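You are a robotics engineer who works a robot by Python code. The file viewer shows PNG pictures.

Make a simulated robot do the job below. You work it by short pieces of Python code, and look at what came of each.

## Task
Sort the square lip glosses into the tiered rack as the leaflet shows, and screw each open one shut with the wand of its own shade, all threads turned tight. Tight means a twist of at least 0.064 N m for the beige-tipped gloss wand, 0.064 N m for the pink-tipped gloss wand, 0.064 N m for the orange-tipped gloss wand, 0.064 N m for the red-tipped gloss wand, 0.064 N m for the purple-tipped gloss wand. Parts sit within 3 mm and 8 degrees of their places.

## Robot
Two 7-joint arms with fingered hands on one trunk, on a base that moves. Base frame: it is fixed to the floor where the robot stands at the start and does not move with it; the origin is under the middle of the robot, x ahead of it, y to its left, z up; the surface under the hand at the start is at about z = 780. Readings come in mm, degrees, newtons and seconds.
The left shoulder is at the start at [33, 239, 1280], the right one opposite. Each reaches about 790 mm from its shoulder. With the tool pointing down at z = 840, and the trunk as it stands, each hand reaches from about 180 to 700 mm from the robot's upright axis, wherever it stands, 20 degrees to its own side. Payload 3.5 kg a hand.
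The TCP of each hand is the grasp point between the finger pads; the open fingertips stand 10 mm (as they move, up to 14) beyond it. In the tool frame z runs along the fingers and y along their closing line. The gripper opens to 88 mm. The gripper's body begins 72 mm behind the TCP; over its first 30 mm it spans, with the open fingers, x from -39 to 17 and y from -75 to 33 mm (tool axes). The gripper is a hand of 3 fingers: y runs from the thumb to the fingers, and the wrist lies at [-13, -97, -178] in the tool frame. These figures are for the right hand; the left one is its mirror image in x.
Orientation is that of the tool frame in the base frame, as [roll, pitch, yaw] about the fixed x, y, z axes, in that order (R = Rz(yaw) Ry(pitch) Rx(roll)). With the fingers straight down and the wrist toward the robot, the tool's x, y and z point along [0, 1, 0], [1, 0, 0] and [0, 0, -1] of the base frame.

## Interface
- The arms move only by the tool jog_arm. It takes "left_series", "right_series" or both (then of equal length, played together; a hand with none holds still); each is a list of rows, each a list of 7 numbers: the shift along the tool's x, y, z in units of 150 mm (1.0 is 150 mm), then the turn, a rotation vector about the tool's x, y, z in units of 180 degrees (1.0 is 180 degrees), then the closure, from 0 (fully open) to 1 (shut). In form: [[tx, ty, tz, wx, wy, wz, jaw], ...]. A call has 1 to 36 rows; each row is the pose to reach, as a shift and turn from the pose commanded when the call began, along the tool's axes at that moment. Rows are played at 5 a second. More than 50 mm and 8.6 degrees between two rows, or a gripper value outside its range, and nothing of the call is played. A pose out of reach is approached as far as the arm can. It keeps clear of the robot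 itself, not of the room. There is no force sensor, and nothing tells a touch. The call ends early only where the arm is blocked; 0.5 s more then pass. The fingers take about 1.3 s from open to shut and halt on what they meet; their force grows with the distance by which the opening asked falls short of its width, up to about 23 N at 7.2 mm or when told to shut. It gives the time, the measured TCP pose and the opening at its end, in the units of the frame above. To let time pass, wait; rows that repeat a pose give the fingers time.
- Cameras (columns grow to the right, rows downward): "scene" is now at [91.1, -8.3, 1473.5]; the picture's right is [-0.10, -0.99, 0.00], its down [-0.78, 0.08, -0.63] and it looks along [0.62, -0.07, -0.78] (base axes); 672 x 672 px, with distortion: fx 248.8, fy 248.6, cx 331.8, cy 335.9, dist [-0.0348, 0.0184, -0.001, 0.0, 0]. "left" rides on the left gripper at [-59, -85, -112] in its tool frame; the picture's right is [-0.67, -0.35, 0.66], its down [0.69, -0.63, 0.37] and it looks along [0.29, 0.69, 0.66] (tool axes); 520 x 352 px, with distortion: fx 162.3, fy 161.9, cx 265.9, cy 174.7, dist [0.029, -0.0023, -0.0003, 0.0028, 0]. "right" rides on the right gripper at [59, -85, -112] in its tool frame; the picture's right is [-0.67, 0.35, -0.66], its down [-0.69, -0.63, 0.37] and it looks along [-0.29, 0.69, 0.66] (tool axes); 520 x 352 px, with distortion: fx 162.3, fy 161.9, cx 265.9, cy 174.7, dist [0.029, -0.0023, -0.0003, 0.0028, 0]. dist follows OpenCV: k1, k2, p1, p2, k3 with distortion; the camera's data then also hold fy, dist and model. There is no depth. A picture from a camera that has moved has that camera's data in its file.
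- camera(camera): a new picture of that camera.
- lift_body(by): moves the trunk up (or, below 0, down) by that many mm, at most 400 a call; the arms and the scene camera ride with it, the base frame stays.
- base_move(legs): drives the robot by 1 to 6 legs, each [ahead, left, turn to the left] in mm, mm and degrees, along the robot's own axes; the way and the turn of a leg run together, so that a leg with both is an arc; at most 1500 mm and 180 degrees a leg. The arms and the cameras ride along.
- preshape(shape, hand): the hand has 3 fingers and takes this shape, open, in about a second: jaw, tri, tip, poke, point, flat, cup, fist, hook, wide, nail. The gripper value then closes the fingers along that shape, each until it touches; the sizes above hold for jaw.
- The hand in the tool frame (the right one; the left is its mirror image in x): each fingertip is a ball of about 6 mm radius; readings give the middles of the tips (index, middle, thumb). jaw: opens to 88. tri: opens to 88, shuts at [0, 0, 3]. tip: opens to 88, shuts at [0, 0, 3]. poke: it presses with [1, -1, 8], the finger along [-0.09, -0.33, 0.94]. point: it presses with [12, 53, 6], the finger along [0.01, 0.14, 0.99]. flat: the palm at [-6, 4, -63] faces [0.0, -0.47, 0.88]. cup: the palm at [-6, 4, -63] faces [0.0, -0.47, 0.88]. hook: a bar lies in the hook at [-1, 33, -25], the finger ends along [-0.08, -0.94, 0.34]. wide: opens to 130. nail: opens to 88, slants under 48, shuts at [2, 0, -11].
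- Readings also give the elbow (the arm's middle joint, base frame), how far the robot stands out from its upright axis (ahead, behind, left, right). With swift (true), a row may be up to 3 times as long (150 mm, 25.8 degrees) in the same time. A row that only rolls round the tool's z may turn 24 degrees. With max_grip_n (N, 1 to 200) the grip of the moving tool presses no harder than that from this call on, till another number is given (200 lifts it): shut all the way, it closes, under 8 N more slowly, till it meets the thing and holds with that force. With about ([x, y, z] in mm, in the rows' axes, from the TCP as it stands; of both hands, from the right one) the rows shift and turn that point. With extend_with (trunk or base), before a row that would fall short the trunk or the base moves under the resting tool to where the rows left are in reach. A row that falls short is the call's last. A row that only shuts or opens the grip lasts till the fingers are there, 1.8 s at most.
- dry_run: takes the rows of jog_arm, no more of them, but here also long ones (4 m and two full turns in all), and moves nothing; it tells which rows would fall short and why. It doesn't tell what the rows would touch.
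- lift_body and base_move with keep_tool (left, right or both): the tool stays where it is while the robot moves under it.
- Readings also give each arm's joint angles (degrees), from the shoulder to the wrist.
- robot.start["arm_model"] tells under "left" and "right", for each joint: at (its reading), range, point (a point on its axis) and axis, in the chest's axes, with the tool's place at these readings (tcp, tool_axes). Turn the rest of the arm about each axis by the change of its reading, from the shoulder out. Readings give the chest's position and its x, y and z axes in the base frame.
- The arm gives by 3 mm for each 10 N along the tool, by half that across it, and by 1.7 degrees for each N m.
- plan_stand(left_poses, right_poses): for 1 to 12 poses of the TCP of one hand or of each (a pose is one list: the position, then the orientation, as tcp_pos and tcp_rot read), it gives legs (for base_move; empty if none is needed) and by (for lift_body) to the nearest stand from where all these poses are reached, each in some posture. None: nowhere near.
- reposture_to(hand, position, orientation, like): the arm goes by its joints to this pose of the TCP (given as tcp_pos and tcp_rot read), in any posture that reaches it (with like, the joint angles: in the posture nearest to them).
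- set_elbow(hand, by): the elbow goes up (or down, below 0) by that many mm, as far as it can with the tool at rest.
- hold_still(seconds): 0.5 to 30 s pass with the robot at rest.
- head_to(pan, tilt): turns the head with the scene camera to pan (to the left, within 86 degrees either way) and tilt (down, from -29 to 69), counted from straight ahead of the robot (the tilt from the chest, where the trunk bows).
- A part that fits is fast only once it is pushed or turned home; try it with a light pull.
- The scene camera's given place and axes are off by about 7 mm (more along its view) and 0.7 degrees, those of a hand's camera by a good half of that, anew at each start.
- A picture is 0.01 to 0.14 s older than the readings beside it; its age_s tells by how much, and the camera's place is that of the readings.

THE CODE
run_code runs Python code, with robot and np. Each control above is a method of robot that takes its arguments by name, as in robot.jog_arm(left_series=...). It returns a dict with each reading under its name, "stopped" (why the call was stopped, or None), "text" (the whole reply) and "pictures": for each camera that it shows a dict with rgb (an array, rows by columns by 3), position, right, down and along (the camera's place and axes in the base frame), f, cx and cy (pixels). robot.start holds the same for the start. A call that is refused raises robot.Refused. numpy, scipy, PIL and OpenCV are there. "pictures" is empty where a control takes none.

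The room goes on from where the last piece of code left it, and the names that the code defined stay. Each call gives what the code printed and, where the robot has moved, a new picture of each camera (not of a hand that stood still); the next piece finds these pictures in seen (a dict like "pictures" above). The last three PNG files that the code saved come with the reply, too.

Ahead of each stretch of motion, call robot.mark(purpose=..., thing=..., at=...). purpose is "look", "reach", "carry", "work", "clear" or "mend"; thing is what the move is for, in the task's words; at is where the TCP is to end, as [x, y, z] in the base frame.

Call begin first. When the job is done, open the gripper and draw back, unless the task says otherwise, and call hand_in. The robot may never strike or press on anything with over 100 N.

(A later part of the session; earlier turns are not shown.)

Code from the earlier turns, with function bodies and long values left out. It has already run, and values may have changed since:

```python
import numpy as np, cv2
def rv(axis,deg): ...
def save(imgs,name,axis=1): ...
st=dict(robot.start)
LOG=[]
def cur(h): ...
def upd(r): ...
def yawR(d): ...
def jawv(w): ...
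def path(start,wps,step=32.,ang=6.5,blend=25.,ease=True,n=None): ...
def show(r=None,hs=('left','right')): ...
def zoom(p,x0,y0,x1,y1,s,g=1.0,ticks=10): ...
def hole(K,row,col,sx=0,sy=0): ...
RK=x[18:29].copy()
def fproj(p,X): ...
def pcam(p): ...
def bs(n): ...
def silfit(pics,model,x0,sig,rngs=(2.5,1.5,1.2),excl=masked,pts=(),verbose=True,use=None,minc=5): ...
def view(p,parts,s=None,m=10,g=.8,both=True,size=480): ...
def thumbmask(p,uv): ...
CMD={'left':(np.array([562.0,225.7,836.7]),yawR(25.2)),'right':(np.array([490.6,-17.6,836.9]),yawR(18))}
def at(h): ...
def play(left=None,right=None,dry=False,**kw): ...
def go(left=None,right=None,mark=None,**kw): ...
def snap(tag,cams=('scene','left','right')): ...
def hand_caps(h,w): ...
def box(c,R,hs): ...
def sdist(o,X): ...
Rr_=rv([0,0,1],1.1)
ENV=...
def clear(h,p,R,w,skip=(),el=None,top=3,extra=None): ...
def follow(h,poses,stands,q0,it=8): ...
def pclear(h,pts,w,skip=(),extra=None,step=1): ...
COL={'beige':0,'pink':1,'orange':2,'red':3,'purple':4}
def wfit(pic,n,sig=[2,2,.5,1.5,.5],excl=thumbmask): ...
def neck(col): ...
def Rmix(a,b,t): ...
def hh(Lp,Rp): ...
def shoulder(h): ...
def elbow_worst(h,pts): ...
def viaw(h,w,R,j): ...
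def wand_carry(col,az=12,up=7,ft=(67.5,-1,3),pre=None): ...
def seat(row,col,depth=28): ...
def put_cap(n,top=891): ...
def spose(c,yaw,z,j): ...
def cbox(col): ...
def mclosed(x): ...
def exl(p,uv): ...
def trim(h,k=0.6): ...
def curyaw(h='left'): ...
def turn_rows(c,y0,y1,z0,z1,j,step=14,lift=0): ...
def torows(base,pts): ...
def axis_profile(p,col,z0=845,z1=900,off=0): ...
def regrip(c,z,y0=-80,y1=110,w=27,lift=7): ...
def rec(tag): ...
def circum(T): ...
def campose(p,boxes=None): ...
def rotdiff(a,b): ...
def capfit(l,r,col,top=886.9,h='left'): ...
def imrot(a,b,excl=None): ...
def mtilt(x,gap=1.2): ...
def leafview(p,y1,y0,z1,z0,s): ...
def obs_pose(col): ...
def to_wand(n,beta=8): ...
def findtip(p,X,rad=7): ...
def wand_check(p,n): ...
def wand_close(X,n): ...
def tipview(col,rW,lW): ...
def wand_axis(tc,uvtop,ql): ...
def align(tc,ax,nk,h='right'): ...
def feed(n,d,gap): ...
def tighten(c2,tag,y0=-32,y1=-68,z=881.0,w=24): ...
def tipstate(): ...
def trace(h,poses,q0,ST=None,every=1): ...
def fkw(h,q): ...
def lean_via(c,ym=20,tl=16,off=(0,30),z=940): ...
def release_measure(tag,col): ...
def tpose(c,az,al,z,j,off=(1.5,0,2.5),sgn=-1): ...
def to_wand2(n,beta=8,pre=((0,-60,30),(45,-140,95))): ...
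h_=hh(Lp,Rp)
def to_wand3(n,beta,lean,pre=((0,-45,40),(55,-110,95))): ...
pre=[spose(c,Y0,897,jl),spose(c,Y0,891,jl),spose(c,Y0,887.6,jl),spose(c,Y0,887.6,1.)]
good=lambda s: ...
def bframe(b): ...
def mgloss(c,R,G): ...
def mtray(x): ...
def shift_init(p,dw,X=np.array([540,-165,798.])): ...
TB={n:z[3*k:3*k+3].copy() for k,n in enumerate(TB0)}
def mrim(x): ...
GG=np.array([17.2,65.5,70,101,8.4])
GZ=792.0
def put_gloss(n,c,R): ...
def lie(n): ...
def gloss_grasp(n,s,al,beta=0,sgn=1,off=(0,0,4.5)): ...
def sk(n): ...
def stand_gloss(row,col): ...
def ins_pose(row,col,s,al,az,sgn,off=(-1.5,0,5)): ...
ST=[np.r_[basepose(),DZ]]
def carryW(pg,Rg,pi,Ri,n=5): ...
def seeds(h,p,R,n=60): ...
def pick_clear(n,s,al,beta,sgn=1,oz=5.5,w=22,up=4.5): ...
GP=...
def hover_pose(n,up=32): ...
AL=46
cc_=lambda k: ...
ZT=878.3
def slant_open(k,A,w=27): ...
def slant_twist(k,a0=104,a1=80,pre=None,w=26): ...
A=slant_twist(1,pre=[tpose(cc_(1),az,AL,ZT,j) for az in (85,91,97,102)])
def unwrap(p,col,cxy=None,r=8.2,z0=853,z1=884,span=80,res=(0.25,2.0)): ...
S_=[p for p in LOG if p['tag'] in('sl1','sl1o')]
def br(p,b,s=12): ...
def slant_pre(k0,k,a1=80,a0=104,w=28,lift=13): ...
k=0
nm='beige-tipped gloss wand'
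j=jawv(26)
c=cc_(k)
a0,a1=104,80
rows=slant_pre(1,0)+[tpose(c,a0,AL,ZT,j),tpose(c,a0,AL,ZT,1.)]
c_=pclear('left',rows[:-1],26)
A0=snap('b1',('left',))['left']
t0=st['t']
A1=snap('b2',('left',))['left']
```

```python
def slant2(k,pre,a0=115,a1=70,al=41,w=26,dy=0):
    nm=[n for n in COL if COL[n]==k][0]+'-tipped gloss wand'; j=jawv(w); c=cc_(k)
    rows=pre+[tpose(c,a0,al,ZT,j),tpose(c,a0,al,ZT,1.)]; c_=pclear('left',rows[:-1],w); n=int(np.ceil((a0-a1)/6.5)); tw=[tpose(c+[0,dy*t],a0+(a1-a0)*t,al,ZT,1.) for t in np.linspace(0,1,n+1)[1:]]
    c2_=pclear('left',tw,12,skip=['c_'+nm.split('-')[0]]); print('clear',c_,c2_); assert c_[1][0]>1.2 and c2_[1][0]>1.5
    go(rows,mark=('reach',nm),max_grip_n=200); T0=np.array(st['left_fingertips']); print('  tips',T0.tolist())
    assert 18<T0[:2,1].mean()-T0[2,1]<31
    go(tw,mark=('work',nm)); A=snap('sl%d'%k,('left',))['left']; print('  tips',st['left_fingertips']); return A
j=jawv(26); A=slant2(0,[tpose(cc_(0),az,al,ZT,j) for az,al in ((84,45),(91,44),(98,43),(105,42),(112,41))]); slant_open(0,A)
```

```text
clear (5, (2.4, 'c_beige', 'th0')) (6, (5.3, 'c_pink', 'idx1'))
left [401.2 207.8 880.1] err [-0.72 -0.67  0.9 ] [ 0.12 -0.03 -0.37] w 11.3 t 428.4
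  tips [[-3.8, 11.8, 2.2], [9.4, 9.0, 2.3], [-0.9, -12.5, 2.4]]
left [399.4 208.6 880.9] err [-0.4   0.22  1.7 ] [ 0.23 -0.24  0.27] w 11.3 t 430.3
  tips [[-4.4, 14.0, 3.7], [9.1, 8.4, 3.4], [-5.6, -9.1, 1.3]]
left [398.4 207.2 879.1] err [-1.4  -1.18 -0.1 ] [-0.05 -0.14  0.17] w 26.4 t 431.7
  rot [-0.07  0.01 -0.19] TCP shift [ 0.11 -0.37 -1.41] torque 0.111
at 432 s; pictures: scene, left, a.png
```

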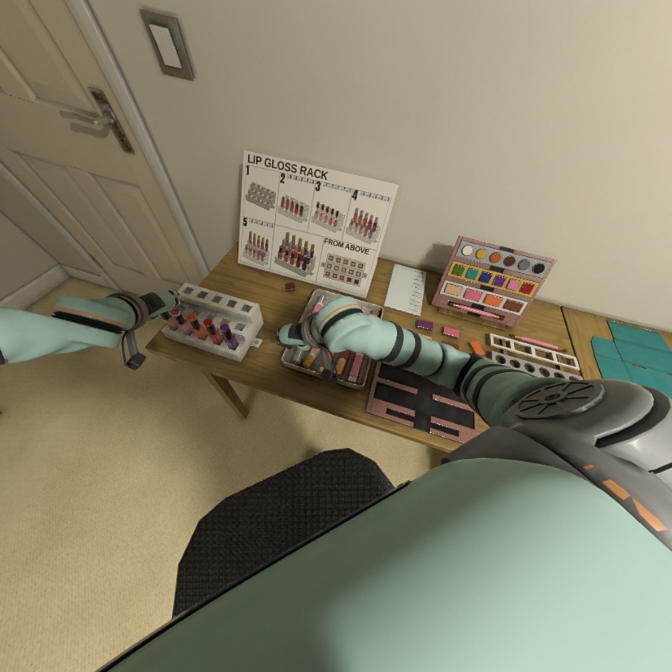

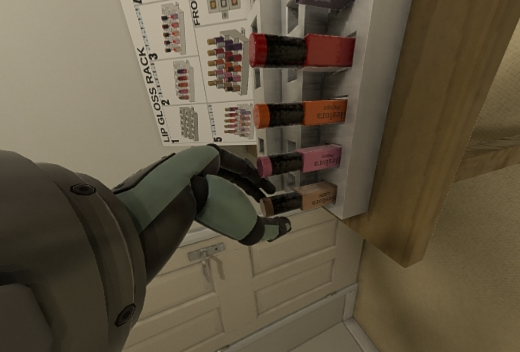

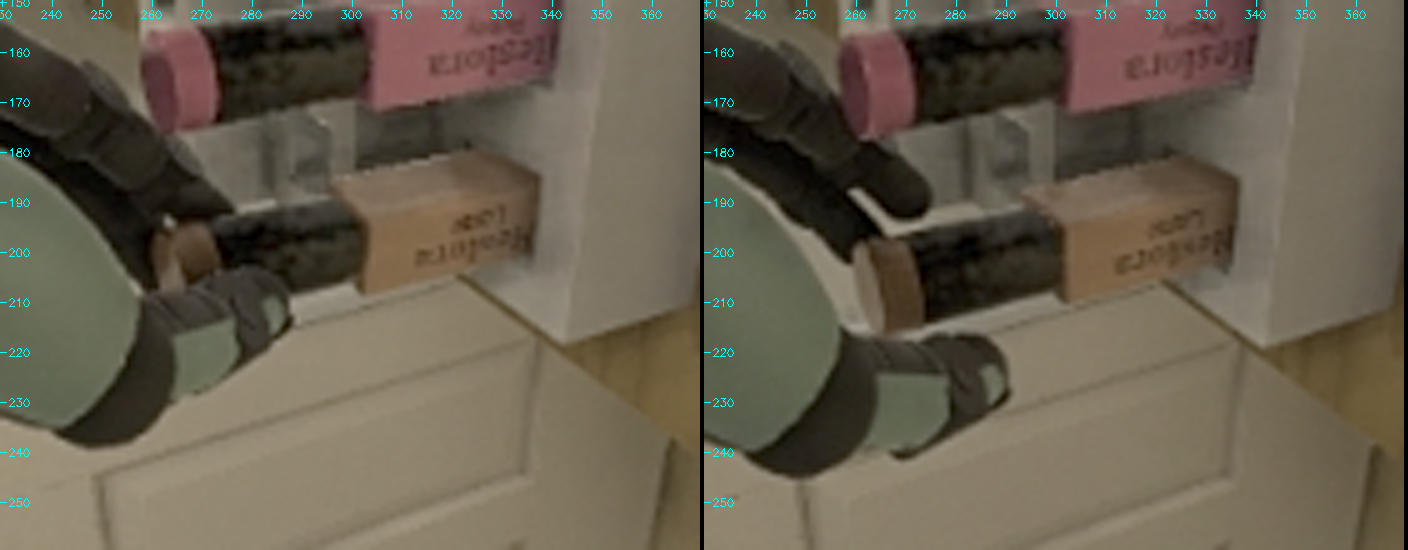

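```python
def slant_pre2(k0,k,al=41,w=28,lift=13):
    j=jawv(w); c0,c=cc_(k0),cc_(k); W=[tpose(c0,76,al,ZT+lift,j),tpose((c0+c)/2,92,al,ZT+lift+2,j),tpose(c,108,al,ZT+lift,j),tpose(c,115,al,ZT+1.5,jawv(26))]
    return path(at('left'),W,step=22,ang=6.5,blend=10)
TQ={}
for k0,k in ((0,1),(1,2)):
    A=slant2(k,slant_pre2(k0,k)); TQ[k]=slant_open(k,A)
```

```text
clear (9, (2.4, 'c_pink', 'th0')) (6, (5.3, 'c_orange', 'idx1'))
left [401.5 166.9 881.1] err [-1.19 -1.56  1.9 ] [-0.03 -0.18 -0.03] w 11.3 t 435.1
  tips [[-4.5, 9.6, 3.6], [10.0, 8.3, 4.4], [0.0, -15.9, 2.5]]
left [398.2 165.3 882.1] err [-2.37 -3.07  2.9 ] [0.12 0.04 0.17] w 7.5 t 437.2
  tips [[-5.7, 11.2, 3.3], [8.5, 9.7, 3.9], [-5.4, -10.8, 2.6]]
left [398.3 167.  879.2] err [-2.27 -1.37 -0.  ] [ 0.27  0.14 -0.1 ] w 27.0 t 438.8
  rot [ 0.02  0.04 -0.2 ] TCP shift [-0.46  1.07 -1.4 ] torque 0.116
clear (9, (2.4, 'c_orange', 'th0')) (6, (5.3, 'c_red', 'idx1'))
left [402.4 128.2 880.6] err [-1.07 -0.25  1.4 ] [ 0.18  0.33 -0.  ] w 11.7 t 442.2
  tips [[-4.6, 10.3, 2.6], [10.3, 9.3, 3.6], [0.1, -14.0, 2.3]]
left [400.1 127.1 880.8] err [-1.25 -1.26  1.6 ] [0.33 0.04 0.23] w 9.4 t 444.3
  tips [[-3.1, 13.3, 3.9], [8.3, 10.1, 3.2], [-4.3, -8.7, 1.9]]
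left [400.5 127.1 880.3] err [-0.85 -1.26  1.1 ] [ 0.4  -0.07 -0.03] w 25.7 t 445.8
  rot [ 0.06  0.02 -0.17] TCP shift [ 0.29 -0.07 -0.29] torque 0.103
at 446 s; pictures: scene, left, a.png
```

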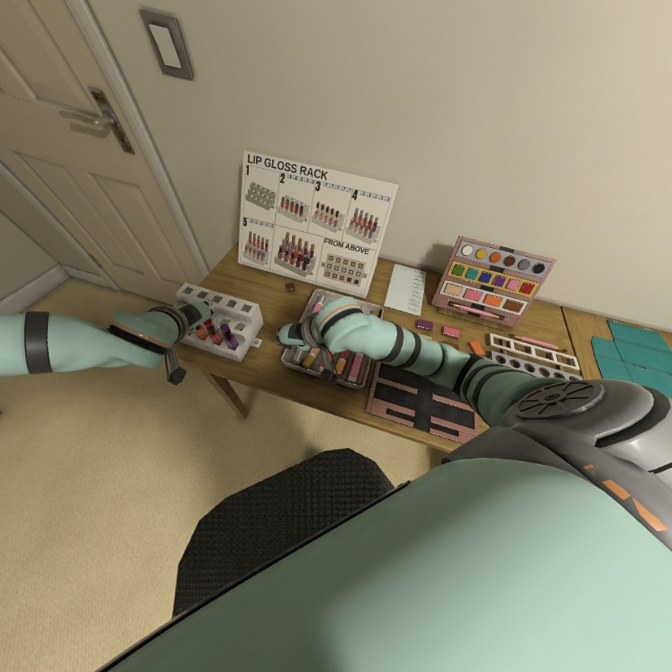

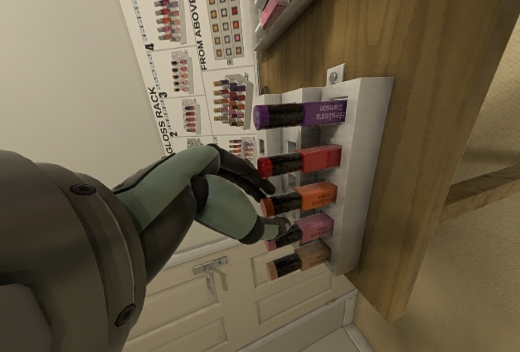

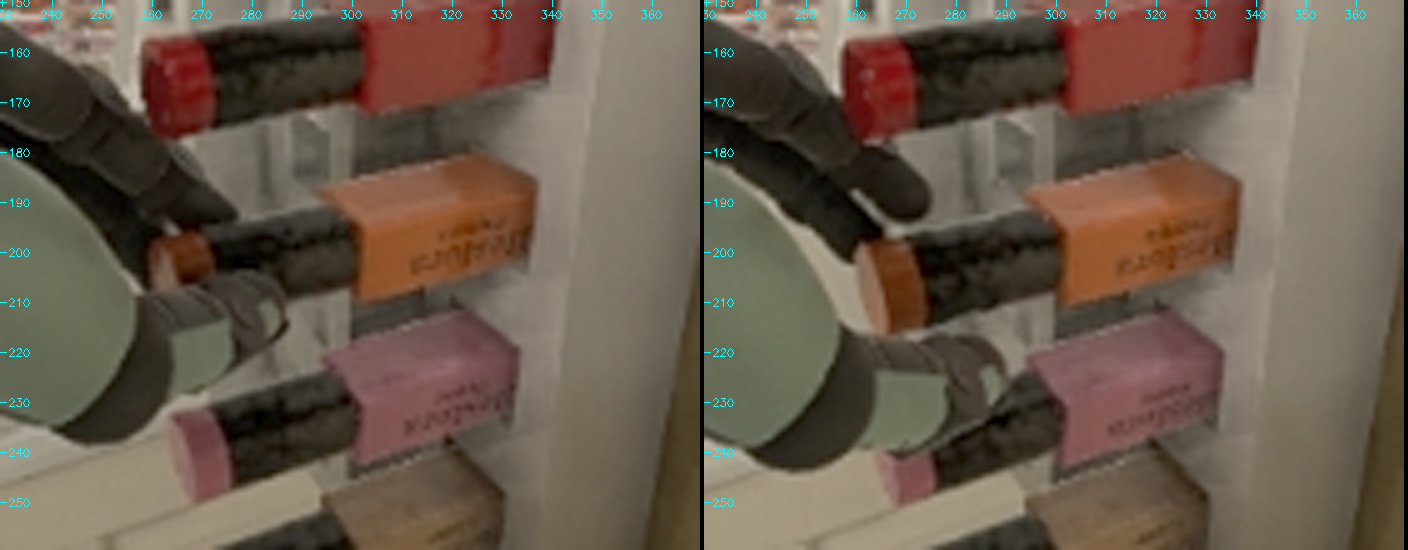

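```python
pre=slant_pre2(2,3); h_=hh(pre,[at('right')]); print(h_); assert h_[0]>25
A=slant2(3,pre); TQ[3]=slant_open(3,A)
j=jawv(28); pre=path(at('left'),[tpose(cc_(3),75,41,ZT+13,j),tpose((cc_(3)+cc_(4))/2,86,41,ZT+15,j),tpose(cc_(4),94,41,ZT+13,j),tpose(cc_(4),98,41,ZT+1.5,jawv(26))],step=22,ang=6.5,blend=10)
h_=hh(pre,[at('right')]); print(h_); assert h_[0]>25
A=slant2(4,pre,a0=98,a1=53); TQ[4]=slant_open(4,A)
```

```text
(22, 9)
Traceback (most recent call last):
  File "code164", line 1, in <module>
    pre=slant_pre2(2,3); h_=hh(pre,[at('right')]); print(h_); assert h_[0]>25
                                                                     ^^^^^^^^
AssertionError
at 446 s; pictures: none, as the robot has not moved
```

```python
j=jawv(28); pre=path(at('left'),[tpose(cc_(2),76,40,ZT+13,j),tpose((cc_(2)+cc_(3))/2,92,39,ZT+15,j),tpose(cc_(3),106,39,ZT+13,j),tpose(cc_(3),112,39,ZT+1.5,jawv(26))],step=22,ang=6.5,blend=10)
h_=hh(pre,[at('right')]); print(h_); assert h_[0]>25
A=slant2(3,pre,a0=112,a1=67,al=39); TQ[3]=slant_open(3,A)
pre=path(at('left'),[tpose(cc_(3),73,40,ZT+13,j),tpose((cc_(3)+cc_(4))/2,86,41,ZT+15,j),tpose(cc_(4),93,41,ZT+13,j),tpose(cc_(4),96,41,ZT+1.5,jawv(26))],step=22,ang=6.5,blend=10)
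h_=hh(pre,[at('right')]); print(h_); assert h_[0]>25
A=slant2(4,pre,a0=96,a1=51); TQ[4]=slant_open(4,A)
```

```text
(32, 8)
clear (8, (2.5, 'c_red', 'th0')) (6, (4.4, 'c_purple', 'idx1'))
left [402.8  87.1 879.5] err [-1.29 -1.31  0.2 ] [ 0.01  0.25 -0.01] w 11.3 t 449.2
  tips [[-5.0, 11.5, 3.9], [8.7, 10.6, 3.9], [-0.9, -13.5, 1.9]]
left [401.   87.3 881.3] err [-1.   -1.13  2.  ] [0.37 0.1  0.39] w 9.6 t 451.3
  tips [[-3.9, 13.6, 5.6], [9.2, 10.0, 2.8], [-5.1, -9.5, 1.1]]
left [400.6  87.2 881.2] err [-1.4  -1.23  1.9 ] [ 0.46  0.06 -0.11] w 26.3 t 452.5
  rot [-0.03  0.01 -0.52] TCP shift [ 0.71 -0.02 -1.23] torque 0.304
(56, 6)
clear (6, (3.1, 'c_purple', 'th0')) (6, (9.2, 'o_purpleneck', 'idx0'))
left [403.1  47.1 880.8] err [-1.03 -1.08  1.6 ] [ 0.19  0.1  -0.23] w 14.0 t 455.5
  tips [[-5.3, 12.0, 3.0], [9.4, 11.1, 3.6], [-0.2, -11.8, 2.2]]
left [399.4  46.9 880.1] err [-2.7  -1.88  0.9 ] [-0.03  0.12  0.27] w 10.3 t 457.4
  tips [[-11.1, 9.1, 2.6], [10.9, 11.5, 3.9], [-3.9, -7.8, 0.7]]
left [402.1  48.2 880.3] err [ 0.   -0.58  1.1 ] [0.05 0.06 0.17] w 25.9 t 458.9
  rot [ 0.16 -0.03 -0.1 ] TCP shift [ 1.44  0.35 -0.75] torque 0.059
at 459 s; pictures: scene, left, a.png
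```

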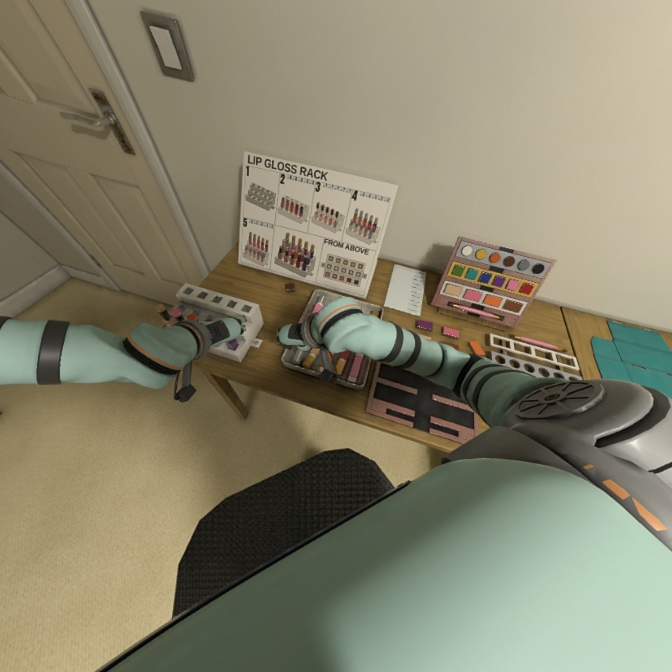

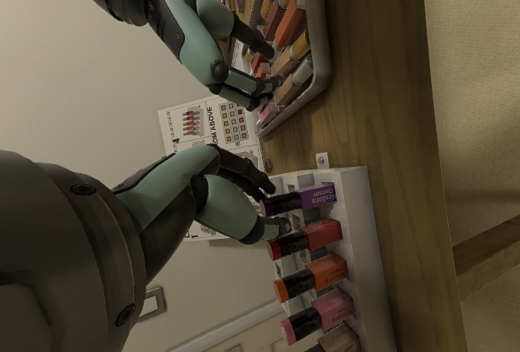

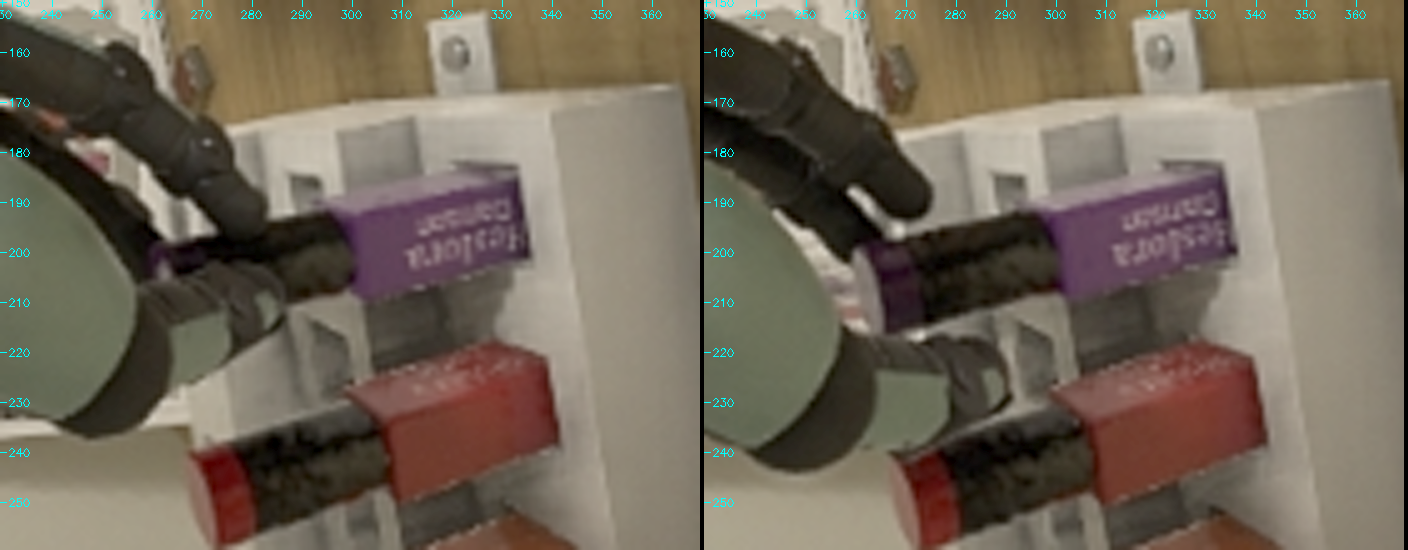

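```python
cb=np.array([2.0,3.4]); j=jawv(27)
pre=[tpose(cc_(4),az,41,ZT,j) for az in (55,62,70,78,86,94,99)]; print(hh([tpose(cc_(4),101,41,ZT,j)],[at('right')]))
A=slant2(4,pre,a0=101,a1=60,w=27); TQ[4]=slant_open(4,A)
```

```text
(44, 0)
clear (7, (2.3, 'c_purple', 'th0')) (6, (9.4, 'o_purpleneck', 'idx0'))
left [405.3  48.  879.9] err [-0.07 -1.22  0.7 ] [-0.13  0.13 -0.17] w 10.3 t 462.0
  tips [[-4.9, 12.7, 3.5], [9.5, 10.3, 2.7], [0.4, -11.1, 1.4]]
left [406.   51.7 880.8] err [2.54 2.16 1.6 ] [ 0.21 -0.64 -0.1 ] w 8.0 t 464.1
  tips [[-9.6, 9.4, 1.8], [9.6, 3.3, 0.3], [1.5, -2.3, 0.5]]
left [401.7  47.7 879.6] err [-1.76 -1.84  0.4 ] [ 0.12  0.02 -0.03] w 25.6 t 465.7
  rot [-0.12  0.56 -0.04] TCP shift [-3.51 -3.24 -1.41] torque 0.024
at 466 s; pictures: scene, left, a.png
```

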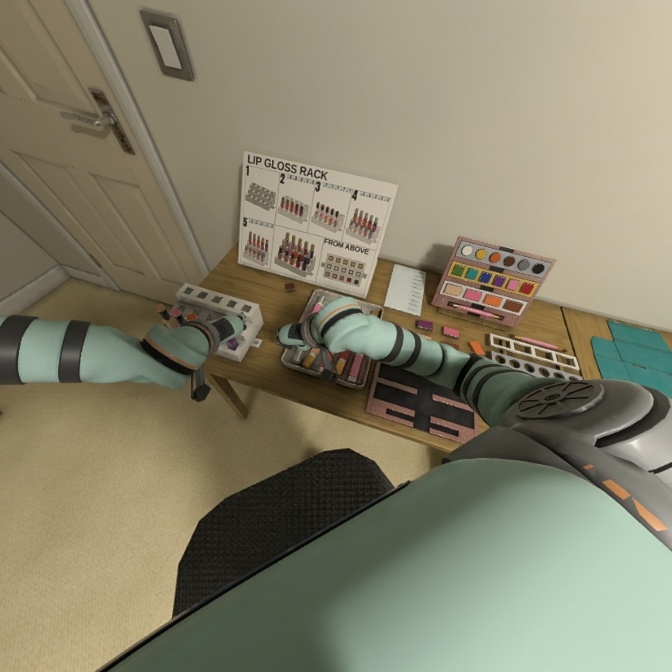

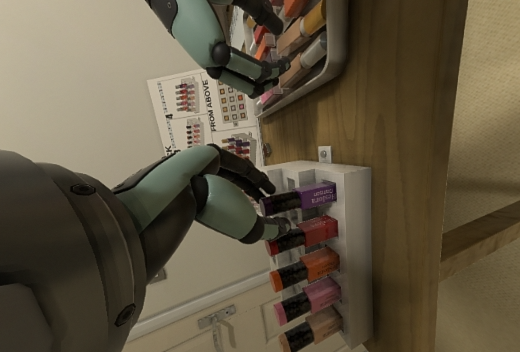

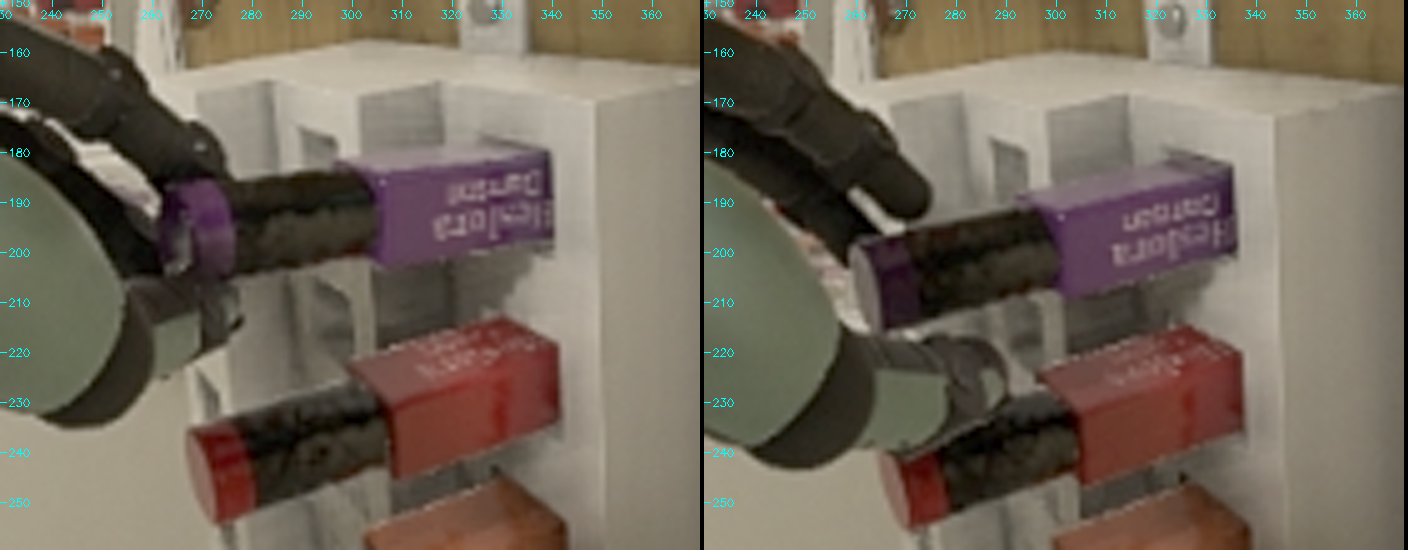

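```python
cb=np.array([1.0,2.2]); j=jawv(27)
pre=[tpose(cc_(4),az,41,ZT,j) for az in (64,71,79,87,95,102,106)]; h_=hh([tpose(cc_(4),107,41,ZT,j)],[at('right')]); print(h_); assert h_[0]>18
A=slant2(4,pre,a0=107,a1=76,w=27)
T_=np.array(st['left_fingertips']); print(T_)
```

```text
(30, 0)
clear (6, (3.2, 'c_purple', 'th0')) (4, (9.7, 'o_purpleneck', 'idx0'))
left [404.5  46.8 880.7] err [-0.15 -1.29  1.5 ] [ 0.34  0.26 -0.27] w 14.0 t 468.8
  tips [[-4.8, 12.4, 2.8], [10.0, 12.2, 2.7], [-0.5, -13.5, 2.2]]
left [402.1  46.3 879.6] err [-1.07 -1.75  0.4 ] [ 0.3   0.39 -0.01] w 12.3 t 470.4
  tips [[-1.6, 13.0, 3.0], [10.2, 11.4, 3.6], [-3.3, -10.2, 1.2]]
[[ -1.6  13.    3. ]
 [ 10.2  11.4   3.6]
 [ -3.3 -10.2   1.2]]
at 470 s; pictures: scene, left
```

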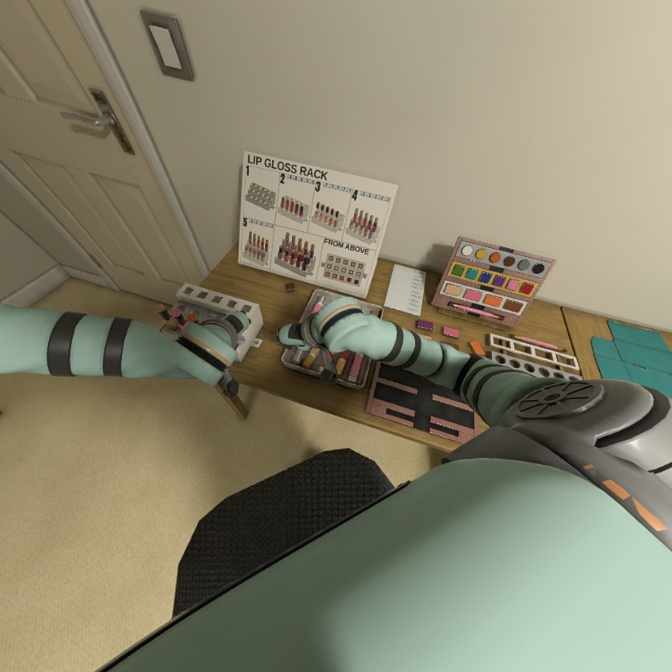

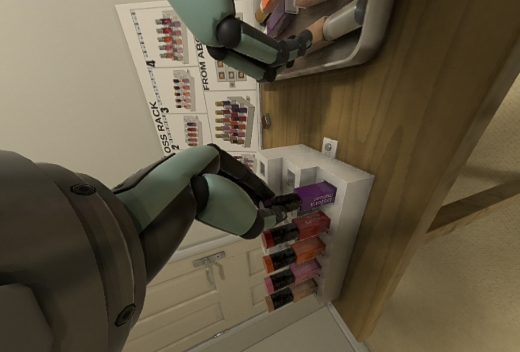

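```python
go([tpose(cc_(4),az,41,ZT,1.) for az in (71,66)],mark=('work','purple-tipped gloss wand')); A=snap('sl4',('left',))['left']; print(st['left_fingertips']); TQ[4]=slant_open(4,A); print(TQ)
```

```text
left [401.7  46.4 879.9] err [-1.02 -1.81  0.7 ] [0.09 0.45 0.19] w 12.3 t 471.1
[[0.1, 13.2, 3.6], [9.7, 12.3, 4.0], [-3.3, -10.2, 1.2]]
left [402.4  46.8 879.7] err [-0.32 -1.41  0.5 ] [ 0.09  0.21 -0.1 ] w 27.1 t 472.4
  rot [-0.07 -0.15 -0.3 ] TCP shift [ 0.93  0.85 -0.3 ] torque 0.176
{1: np.float64(0.11647058823529413), 2: np.float64(0.10294117647058823), 3: np.float64(0.30411764705882355), 4: np.float64(0.17588235294117646)}
at 472 s; pictures: scene, left, a.png
```

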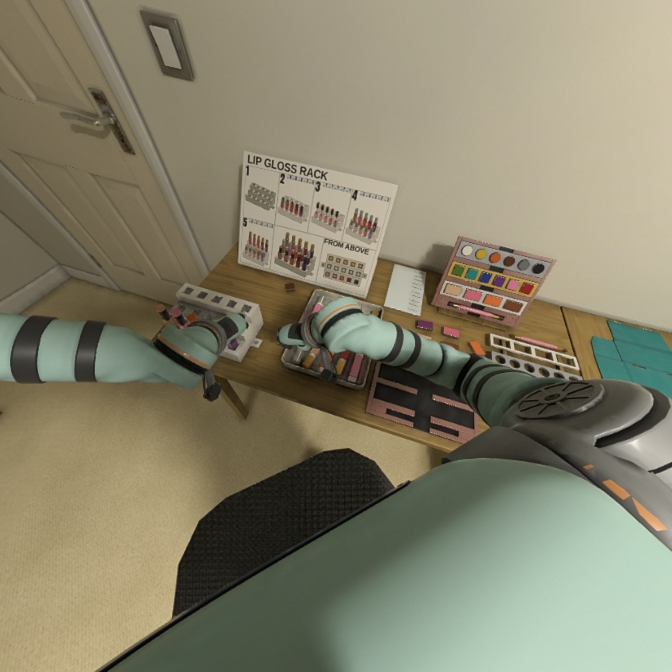

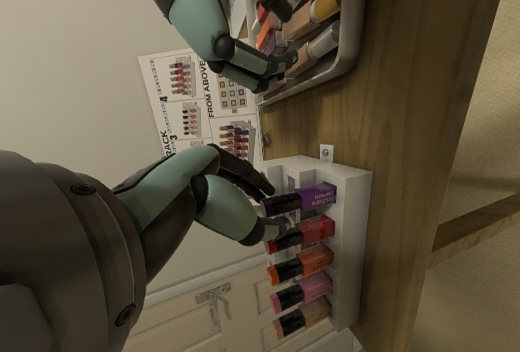

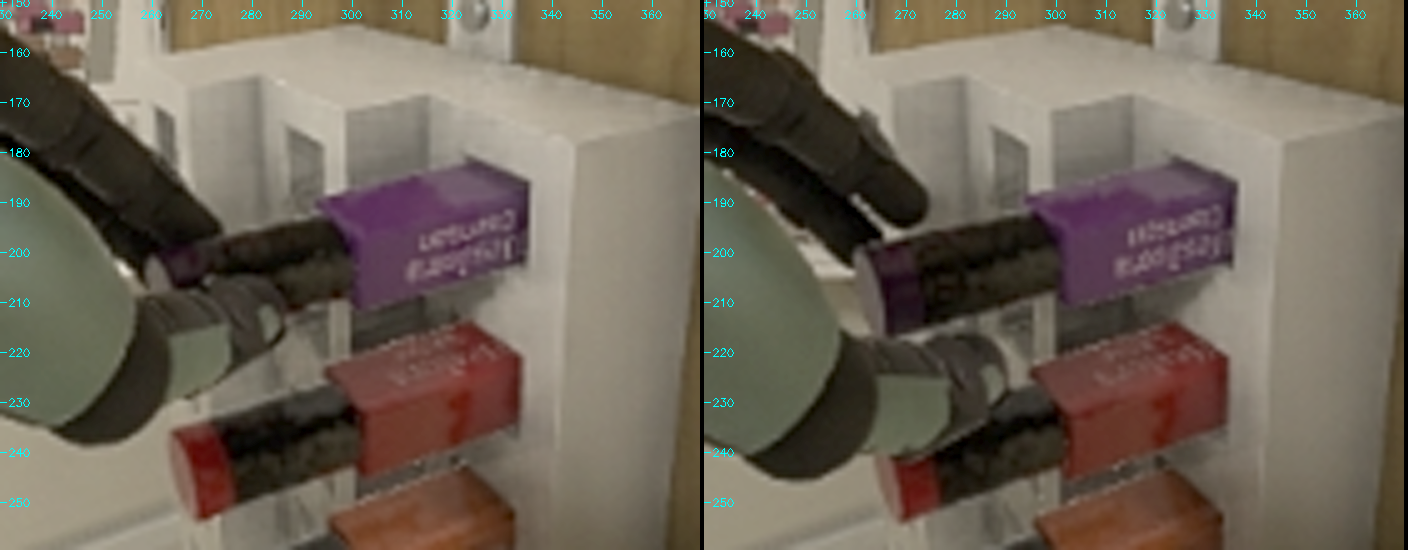

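```python
for n in COL: put_cap(n,888)
E0=dict(ENV)
PL=[(1,0,'C'),(1,1,'A'),(1,2,'A'),(1,3,'A'),(1,4,'A'),(2,0,'C'),(2,3,'C'),(2,1,'A'),(2,2,'A'),(2,4,'C')]
def place_pose(row,col,m,up=0): p,R=ins_pose(row,col,86,71,12 if m=='A' else 90,1 if m=='A' else -1); return p+[0,0,up],R
def visible(cam,X,spheres,objs):
    out=[]
    for x in X:
        d=x-cam; L_=np.linalg.norm(d); pts=cam+np.outer(np.arange(20,L_-4,2.5)/L_,d); b=(np.linalg.norm(pts[:,None]-spheres[None,:,:3],axis=-1)<spheres[None,:,3]).any()
        out.append(not b and not any((sdist(o,pts[-70:])<0).any() for o in objs))
    return np.array(out)
def evalobs(p,R):
    cam=p+R@np.array([-59,-85,-112.]); along=R@np.array([.29,.69,.66]); S2,_=hand_caps('left',30); own=np.c_[p+S2[:,:3]@R.T,S2[:,3]]; own=own[np.linalg.norm(own[:,:3]-cam,axis=1)>45]; objs=[v for k,v in E0.items() if k[:2] in('c_','o_','ti')]; vis=[]; hm=99
    for row,col,m in PL:
        pr,Rr2=place_pose(row,col,m,33); S1,_=hand_caps('right',16); sp=np.r_[np.c_[pr+S1[:,:3]@Rr2.T,S1[:,3]],own]; h=hole(RK,row,col)
        X=[h+[a_,b_,z_] for a_,b_ in((-9,9),(-9,-9),(9,9)) for z_ in(1,6,25)]; vis.append(visible(cam,X,sp,objs).mean()); hm=min(hm,hh([(p,R,.66)],[(pr,Rr2,1)])[0])
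        s=seat(row,col); objs=objs+[box(s+[0,0,50],Rr_,[8.6,8.6,50])]
    return np.round(vis,1),hm,cam.round()
for tcp,yw in (((395,303,928),-40),((400,290,960),-30),((420,285,950),-20),((380,300,900),-55),((430,270,975),-25),((400,270,1000),-40),((440,290,935),-10)):
    p=np.array(tcp,float);R=yawR(yw); E,Q,_,_=follow('left',[(p,R)],ST,[84.5,45.1,-70.2,49.0,146.2,-83.2,-45.5]); print(tcp,yw,E.round(1),evalobs(p,R))
```

```text
(395, 303, 928) -40 [[5.8]] (array([1. , 0.8, 0.6, 0.4, 0.3, 0.7, 0.4, 0.6, 0.2, 0.2]), 59, array([ 292.,  312., 1040.]))
(400, 290, 960) -30 [[0.]] (array([1. , 1. , 0.8, 0.9, 0.4, 0.8, 0.6, 0.7, 0.7, 0.6]), 61, array([ 297.,  281., 1072.]))
(420, 285, 950) -20 [[0.]] (array([1. , 0.9, 1. , 1. , 0.6, 0.8, 0.7, 0.8, 0.8, 0.6]), 52, array([ 320.,  259., 1062.]))
(380, 300, 900) -55 [[18.5]] (array([1. , 0.6, 0.4, 0.2, 0.1, 0.2, 0.1, 0.4, 0.3, 0.1]), 55, array([ 283.,  336., 1012.]))
(430, 270, 975) -25 [[0.]] (array([1. , 0.7, 0.9, 1. , 0.7, 0.8, 0.8, 0.7, 0.8, 0.6]), 44, array([ 328.,  252., 1087.]))
(400, 270, 1000) -40 [[0.]] (array([1. , 0.9, 1. , 1. , 0.7, 0.8, 0.8, 0.9, 0.8, 0.6]), 53, array([ 297.,  279., 1112.]))
(440, 290, 935) -10 [[0.]] (array([1. , 0.7, 1. , 0.7, 0.7, 0.8, 0.6, 1. , 0.8, 0.6]), 55, array([ 346.,  247., 1047.]))
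at 472 s; pictures: none, as the robot has not moved
```

```python
OBS=(np.array([420,285,950.]),yawR(-20),jawv(30))
def refit(p,names,excl=thumbmask,sig=(2.5,2,2),box_=None,s=4,out='a.png'):
    f=lambda x:[V for k in range(len(names)) for V in mgloss(np.r_[x[3*k:3*k+2],GZ],bframe(x[3*k:3*k+3]),GG)]
    x0=np.concatenate([TB[n] for n in names]); x=silfit([p],f,x0,np.tile(sig,len(names)),excl=excl,rngs=(3,2,1.5),verbose=False,minc=4)
    for k,n in enumerate(names): print(n,(x-x0)[3*k:3*k+3].round(1))
    im=view(p,f(x),m=12,size=620,g=.6); save(im,out); return {n:x[3*k:3*k+3] for k,n in enumerate(names)}
a=snap('bS',('right',)); F_=refit(a['right'],['beige S','beige G'])
```

```text
beige S [0.  0.2 0.3]
beige G [0.2 0.3 0. ]
at 472 s; pictures: a.png
```

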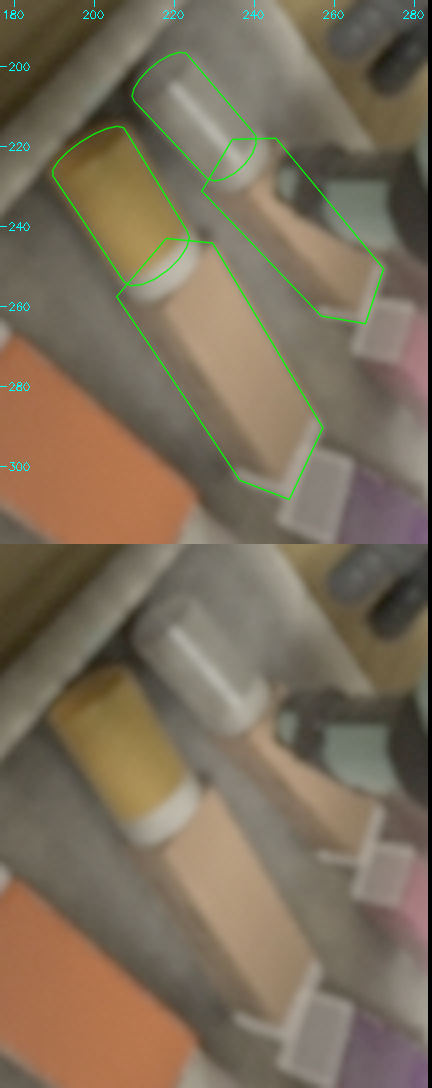

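```python
for n,v in F_.items(): TB[n]=v; put_gloss(n,*lie(n))
pl,Rl=CMD['left']; jl=jawv(30)
Lp=path(at('left'),[(pl+[-3,-3,32],Rl,jl),(np.array([410,150,945.]),Rmix(Rl,OBS[1],.6),jl),OBS],step=28,ang=6.5)
n='beige S'; GP[n]=(84,74,3); pg,Rg=gloss_grasp(n,*GP[n],off=(-1.5,0,5.5)); eb=np.array([0,-0.5,1.0]); j19=jawv(19)
Rp=[at('right')]*6+[(pg+eb+[0,0,u],Rmix(CMD['right'][1],Rg,t),j19) for u,t in ((42,.2),(34,.5),(24,.8),(15,1),(9,1),(5,1),(2,1),(0,1))]
print(len(Lp),hh(Lp,Rp),pclear('left',Lp[3:],30),clear('right',pg,Rg,20,skip=['g_'+n,'table']))
go(Lp,Rp,mark=('reach','beige silver-capped gloss',pg)); a=snap('bS1'); show()
save([view(a['right'],mgloss(*lie(n),GG),m=25,size=560,g=.6)],'a.png'); print(st['right_fingertips'])
```

```text
14 (54, 0) (0, (26.2, 'c_purple', 'idx0')) [(-2.8, 'g_beige Gcap', 'th0'), (-1.0, 'trayL', 'idx0'), (4.0, 'trayfloor', 'idx0')]
left [417.9 284.8 951.2] err [-2.1 -0.2  1.2] [ 0.09 -0.03 -0.2 ] w 30.1 t 475.8
right [ 439.8 -104.9  797.3] err [ 0.13 -2.57 -0.57] [ 0.37 -0.01 -0.  ] w 19.0 t 475.8
left [417.9, 284.8, 951.2] [-180.0, -0.1, 69.8] w 30.1 q [92.5, 47.0, -84.7, 50.0, 147.4, -66.2, -34.5] el [75.1, 194.2, 1164.4]
right [439.8, -104.9, 797.3] [176.5, 16.0, -177.7] w 19.0 q [20.9, 37.2, -35.7, 127.1, 44.3, -82.6, 26.0] el [436.1, -492.0, 895.1]
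t 475.8 chest [65.9, -290.4, 1142.5] base [54.6, -303.3, 43.2] stopped None
[[5.2, 15.2, 3.6], [-9.2, 15.4, 3.6], [-0.2, -15.4, 1.7]]
at 476 s; pictures: scene, right, left, a.png
```

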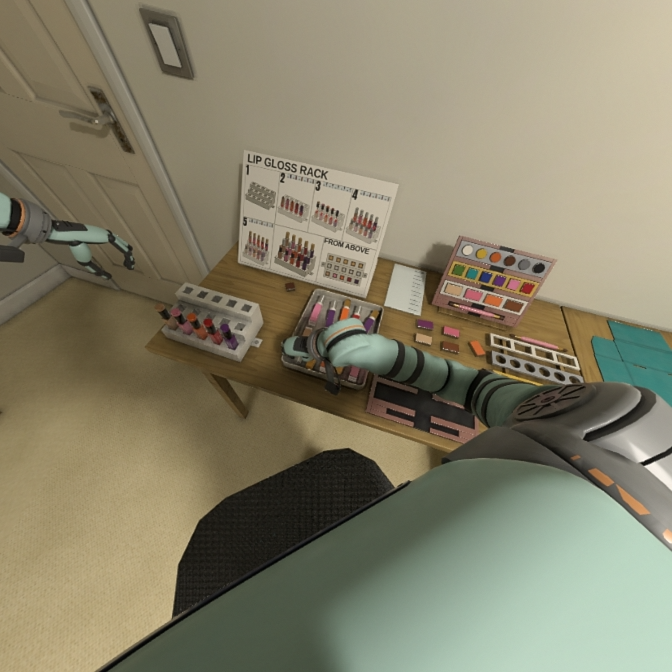

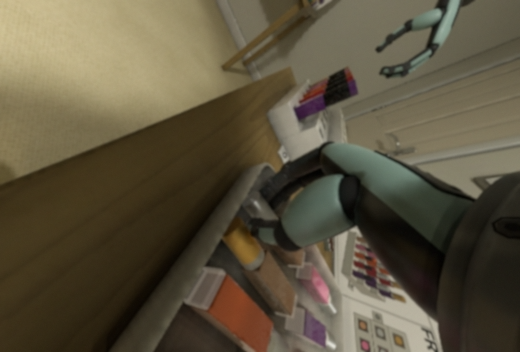

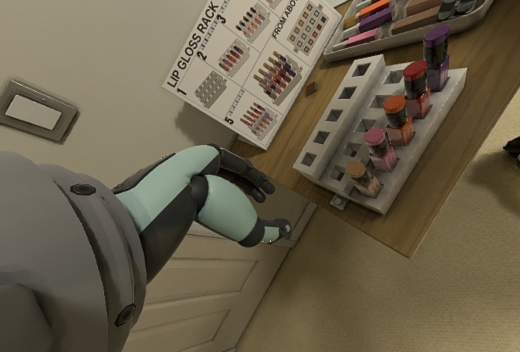

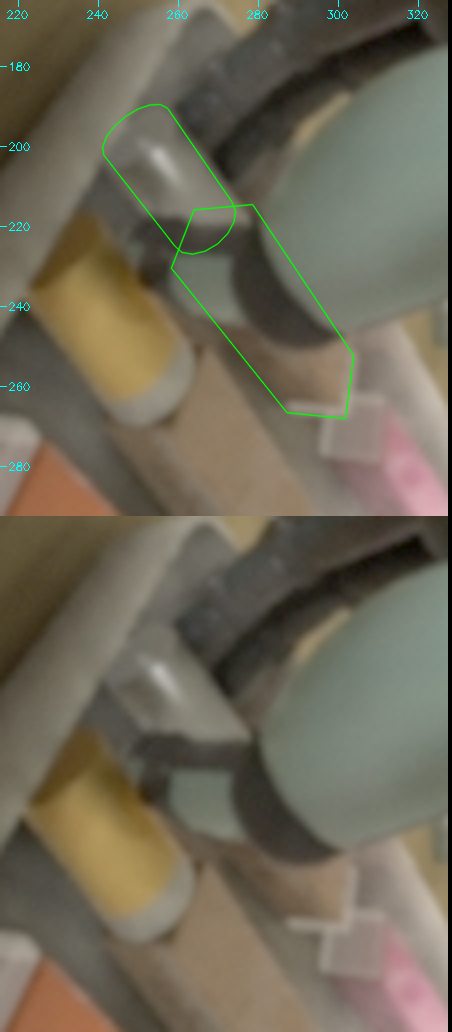

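```python
def gloss_close(n,N=16):
    p0,R0=CMD['right']; go(right=[(p0,R0,1.)],mark=('reach',label(n)),max_grip_n=N); T_=np.array(st['right_fingertips']); g=T_[:2,1].mean()-T_[2,1]; print(T_.tolist(),g); assert 21<g<31
    c,Rb=lie(n); T,R=cur('right'); c=c+R[:,1]*((T+R@[0,(T_[:2,1].mean()+T_[2,1])/2,0]-(c+Rb[:,2]*GP[n][0]))@R[:,1]); ENV.pop('g_'+n); ENV.pop('g_'+n+'cap'); return R.T@(c-T),R.T@Rb
def label(n): return n.split()[0]+(' silver' if n[-1]=='S' else ' gold')+'-capped gloss'
def held(H): return np.array([np.r_[H[0]+H[1][:,2]*s,r] for s,r in ((8,12),(22,12),(36,12),(50,12),(62,11))])
def upright(H,row,col,up,az):
    """tool pose that stands the held gloss square over the pocket, foot up mm above its rim"""
    Rs=[Rr_@rv([0,0,1],90*k)@H[1].T for k in range(4)]; R=max(Rs,key=lambda R:R[:2,2]@[np.cos(np.radians(az)),np.sin(np.radians(az))]); return hole(RK,row,col)+[0,0,up]-R@H[0],R
H=gloss_close('beige S'); print(H[0],H[1][:,2])
p0,R0=CMD['right']; tgt,Rt=upright(H,1,0,7,90)
W=[(p0+[0,0,22],R0,1),(p0+[-3,8,75],Rmix(R0,Rt,.06),1),(np.array([440,0,965.]),Rmix(R0,Rt,.55),1),(tgt+[0,-45,38],Rmix(R0,Rt,.97),1),(tgt+[0,0,14],Rt,1)]
Rp=[(p0+[0,0,3],R0,1)]+path((p0+[0,0,3],R0,1),W,step=34,ang=6.5,blend=22)+[(tgt+[0,0,4],Rt,1),(tgt,Rt,1)]
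print(len(Rp),pclear('right',Rp[4:-2],16,extra=held(H)),hh([at('left')],Rp),elbow_worst('right',Rp),play(None,Rp+[(tgt-[0,0,35],Rt,1)],dry=True),clear('right',tgt-[0,0,35],Rt,22))
```

```text
right [ 440.  -104.5  797.1] err [ 0.33 -2.17 -0.77] [ 0.27 -0.01 -0.03] w 11.7 t 476.9
[[5.2, 10.3, 3.2], [-8.9, 11.0, 3.2], [0.2, -13.3, 2.3]] 23.950000000000003
[-81.95  -1.28  29.02] [ 0.96 -0.   -0.28]
30 (23, (10.3, 'tier2', 'held')) (50, 27) (array([ 270., -423.,  837.,  317.]), np.float64(288.0), np.float64(505.0)) True [(-1.6, 'c_red', 'flange'), (7.6, 'c_orange', 'palm'), (9.6, 'c_purple', 'flange')]
at 477 s; pictures: scene, right
```

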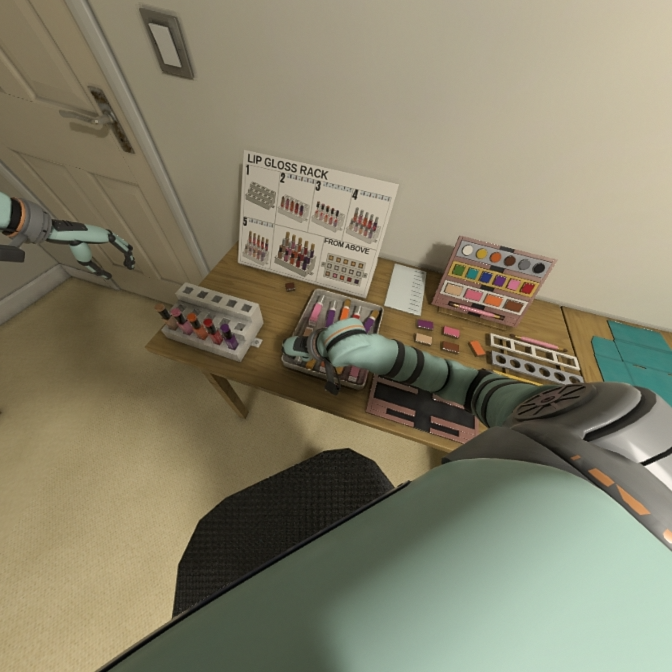

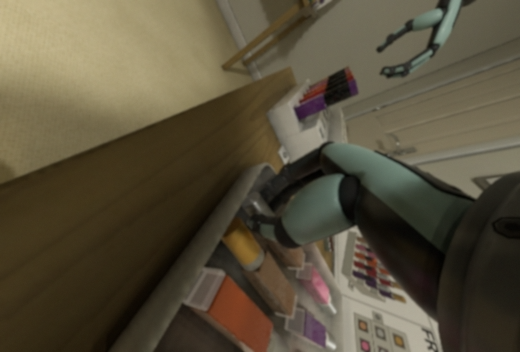

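```python
go(right=Rp,mark=('carry',label('beige S'))); a=snap('bS_h'); show(); print(st['right_fingertips'])
T,R=cur('right'); M=mgloss(T+R@H[0],R@H[1],GG)
save([view(a['left'],M,m=14,size=600,g=.7),view(a['right'],M,m=14,size=600,g=.6)],'a.png')
```

```text
right [443.7 203.5 930.8] err [ 0.55 -0.6   1.01] [ 0.13 -0.01  0.16] w 10.5 t 483.8
left [418.2, 286.9, 951.2] [179.9, -0.1, 69.9] w 30.1 q [92.4, 47.0, -84.8, 50.1, 147.2, -66.0, -34.5] el [73.8, 195.0, 1167.0]
right [443.7, 203.5, 930.8] [-179.9, -74.1, 87.9] w 10.5 q [49.5, -1.0, -40.6, 77.1, -18.1, -66.0, 160.7] el [373.0, -250.6, 918.0]
t 483.8 chest [65.5, -288.7, 1142.6] base [54.6, -303.2, 43.2] stopped None
[[4.8, 11.1, 3.9], [-9.4, 10.0, 3.2], [0.2, -13.3, 2.3]]
at 484 s; pictures: scene, right, a.png
```

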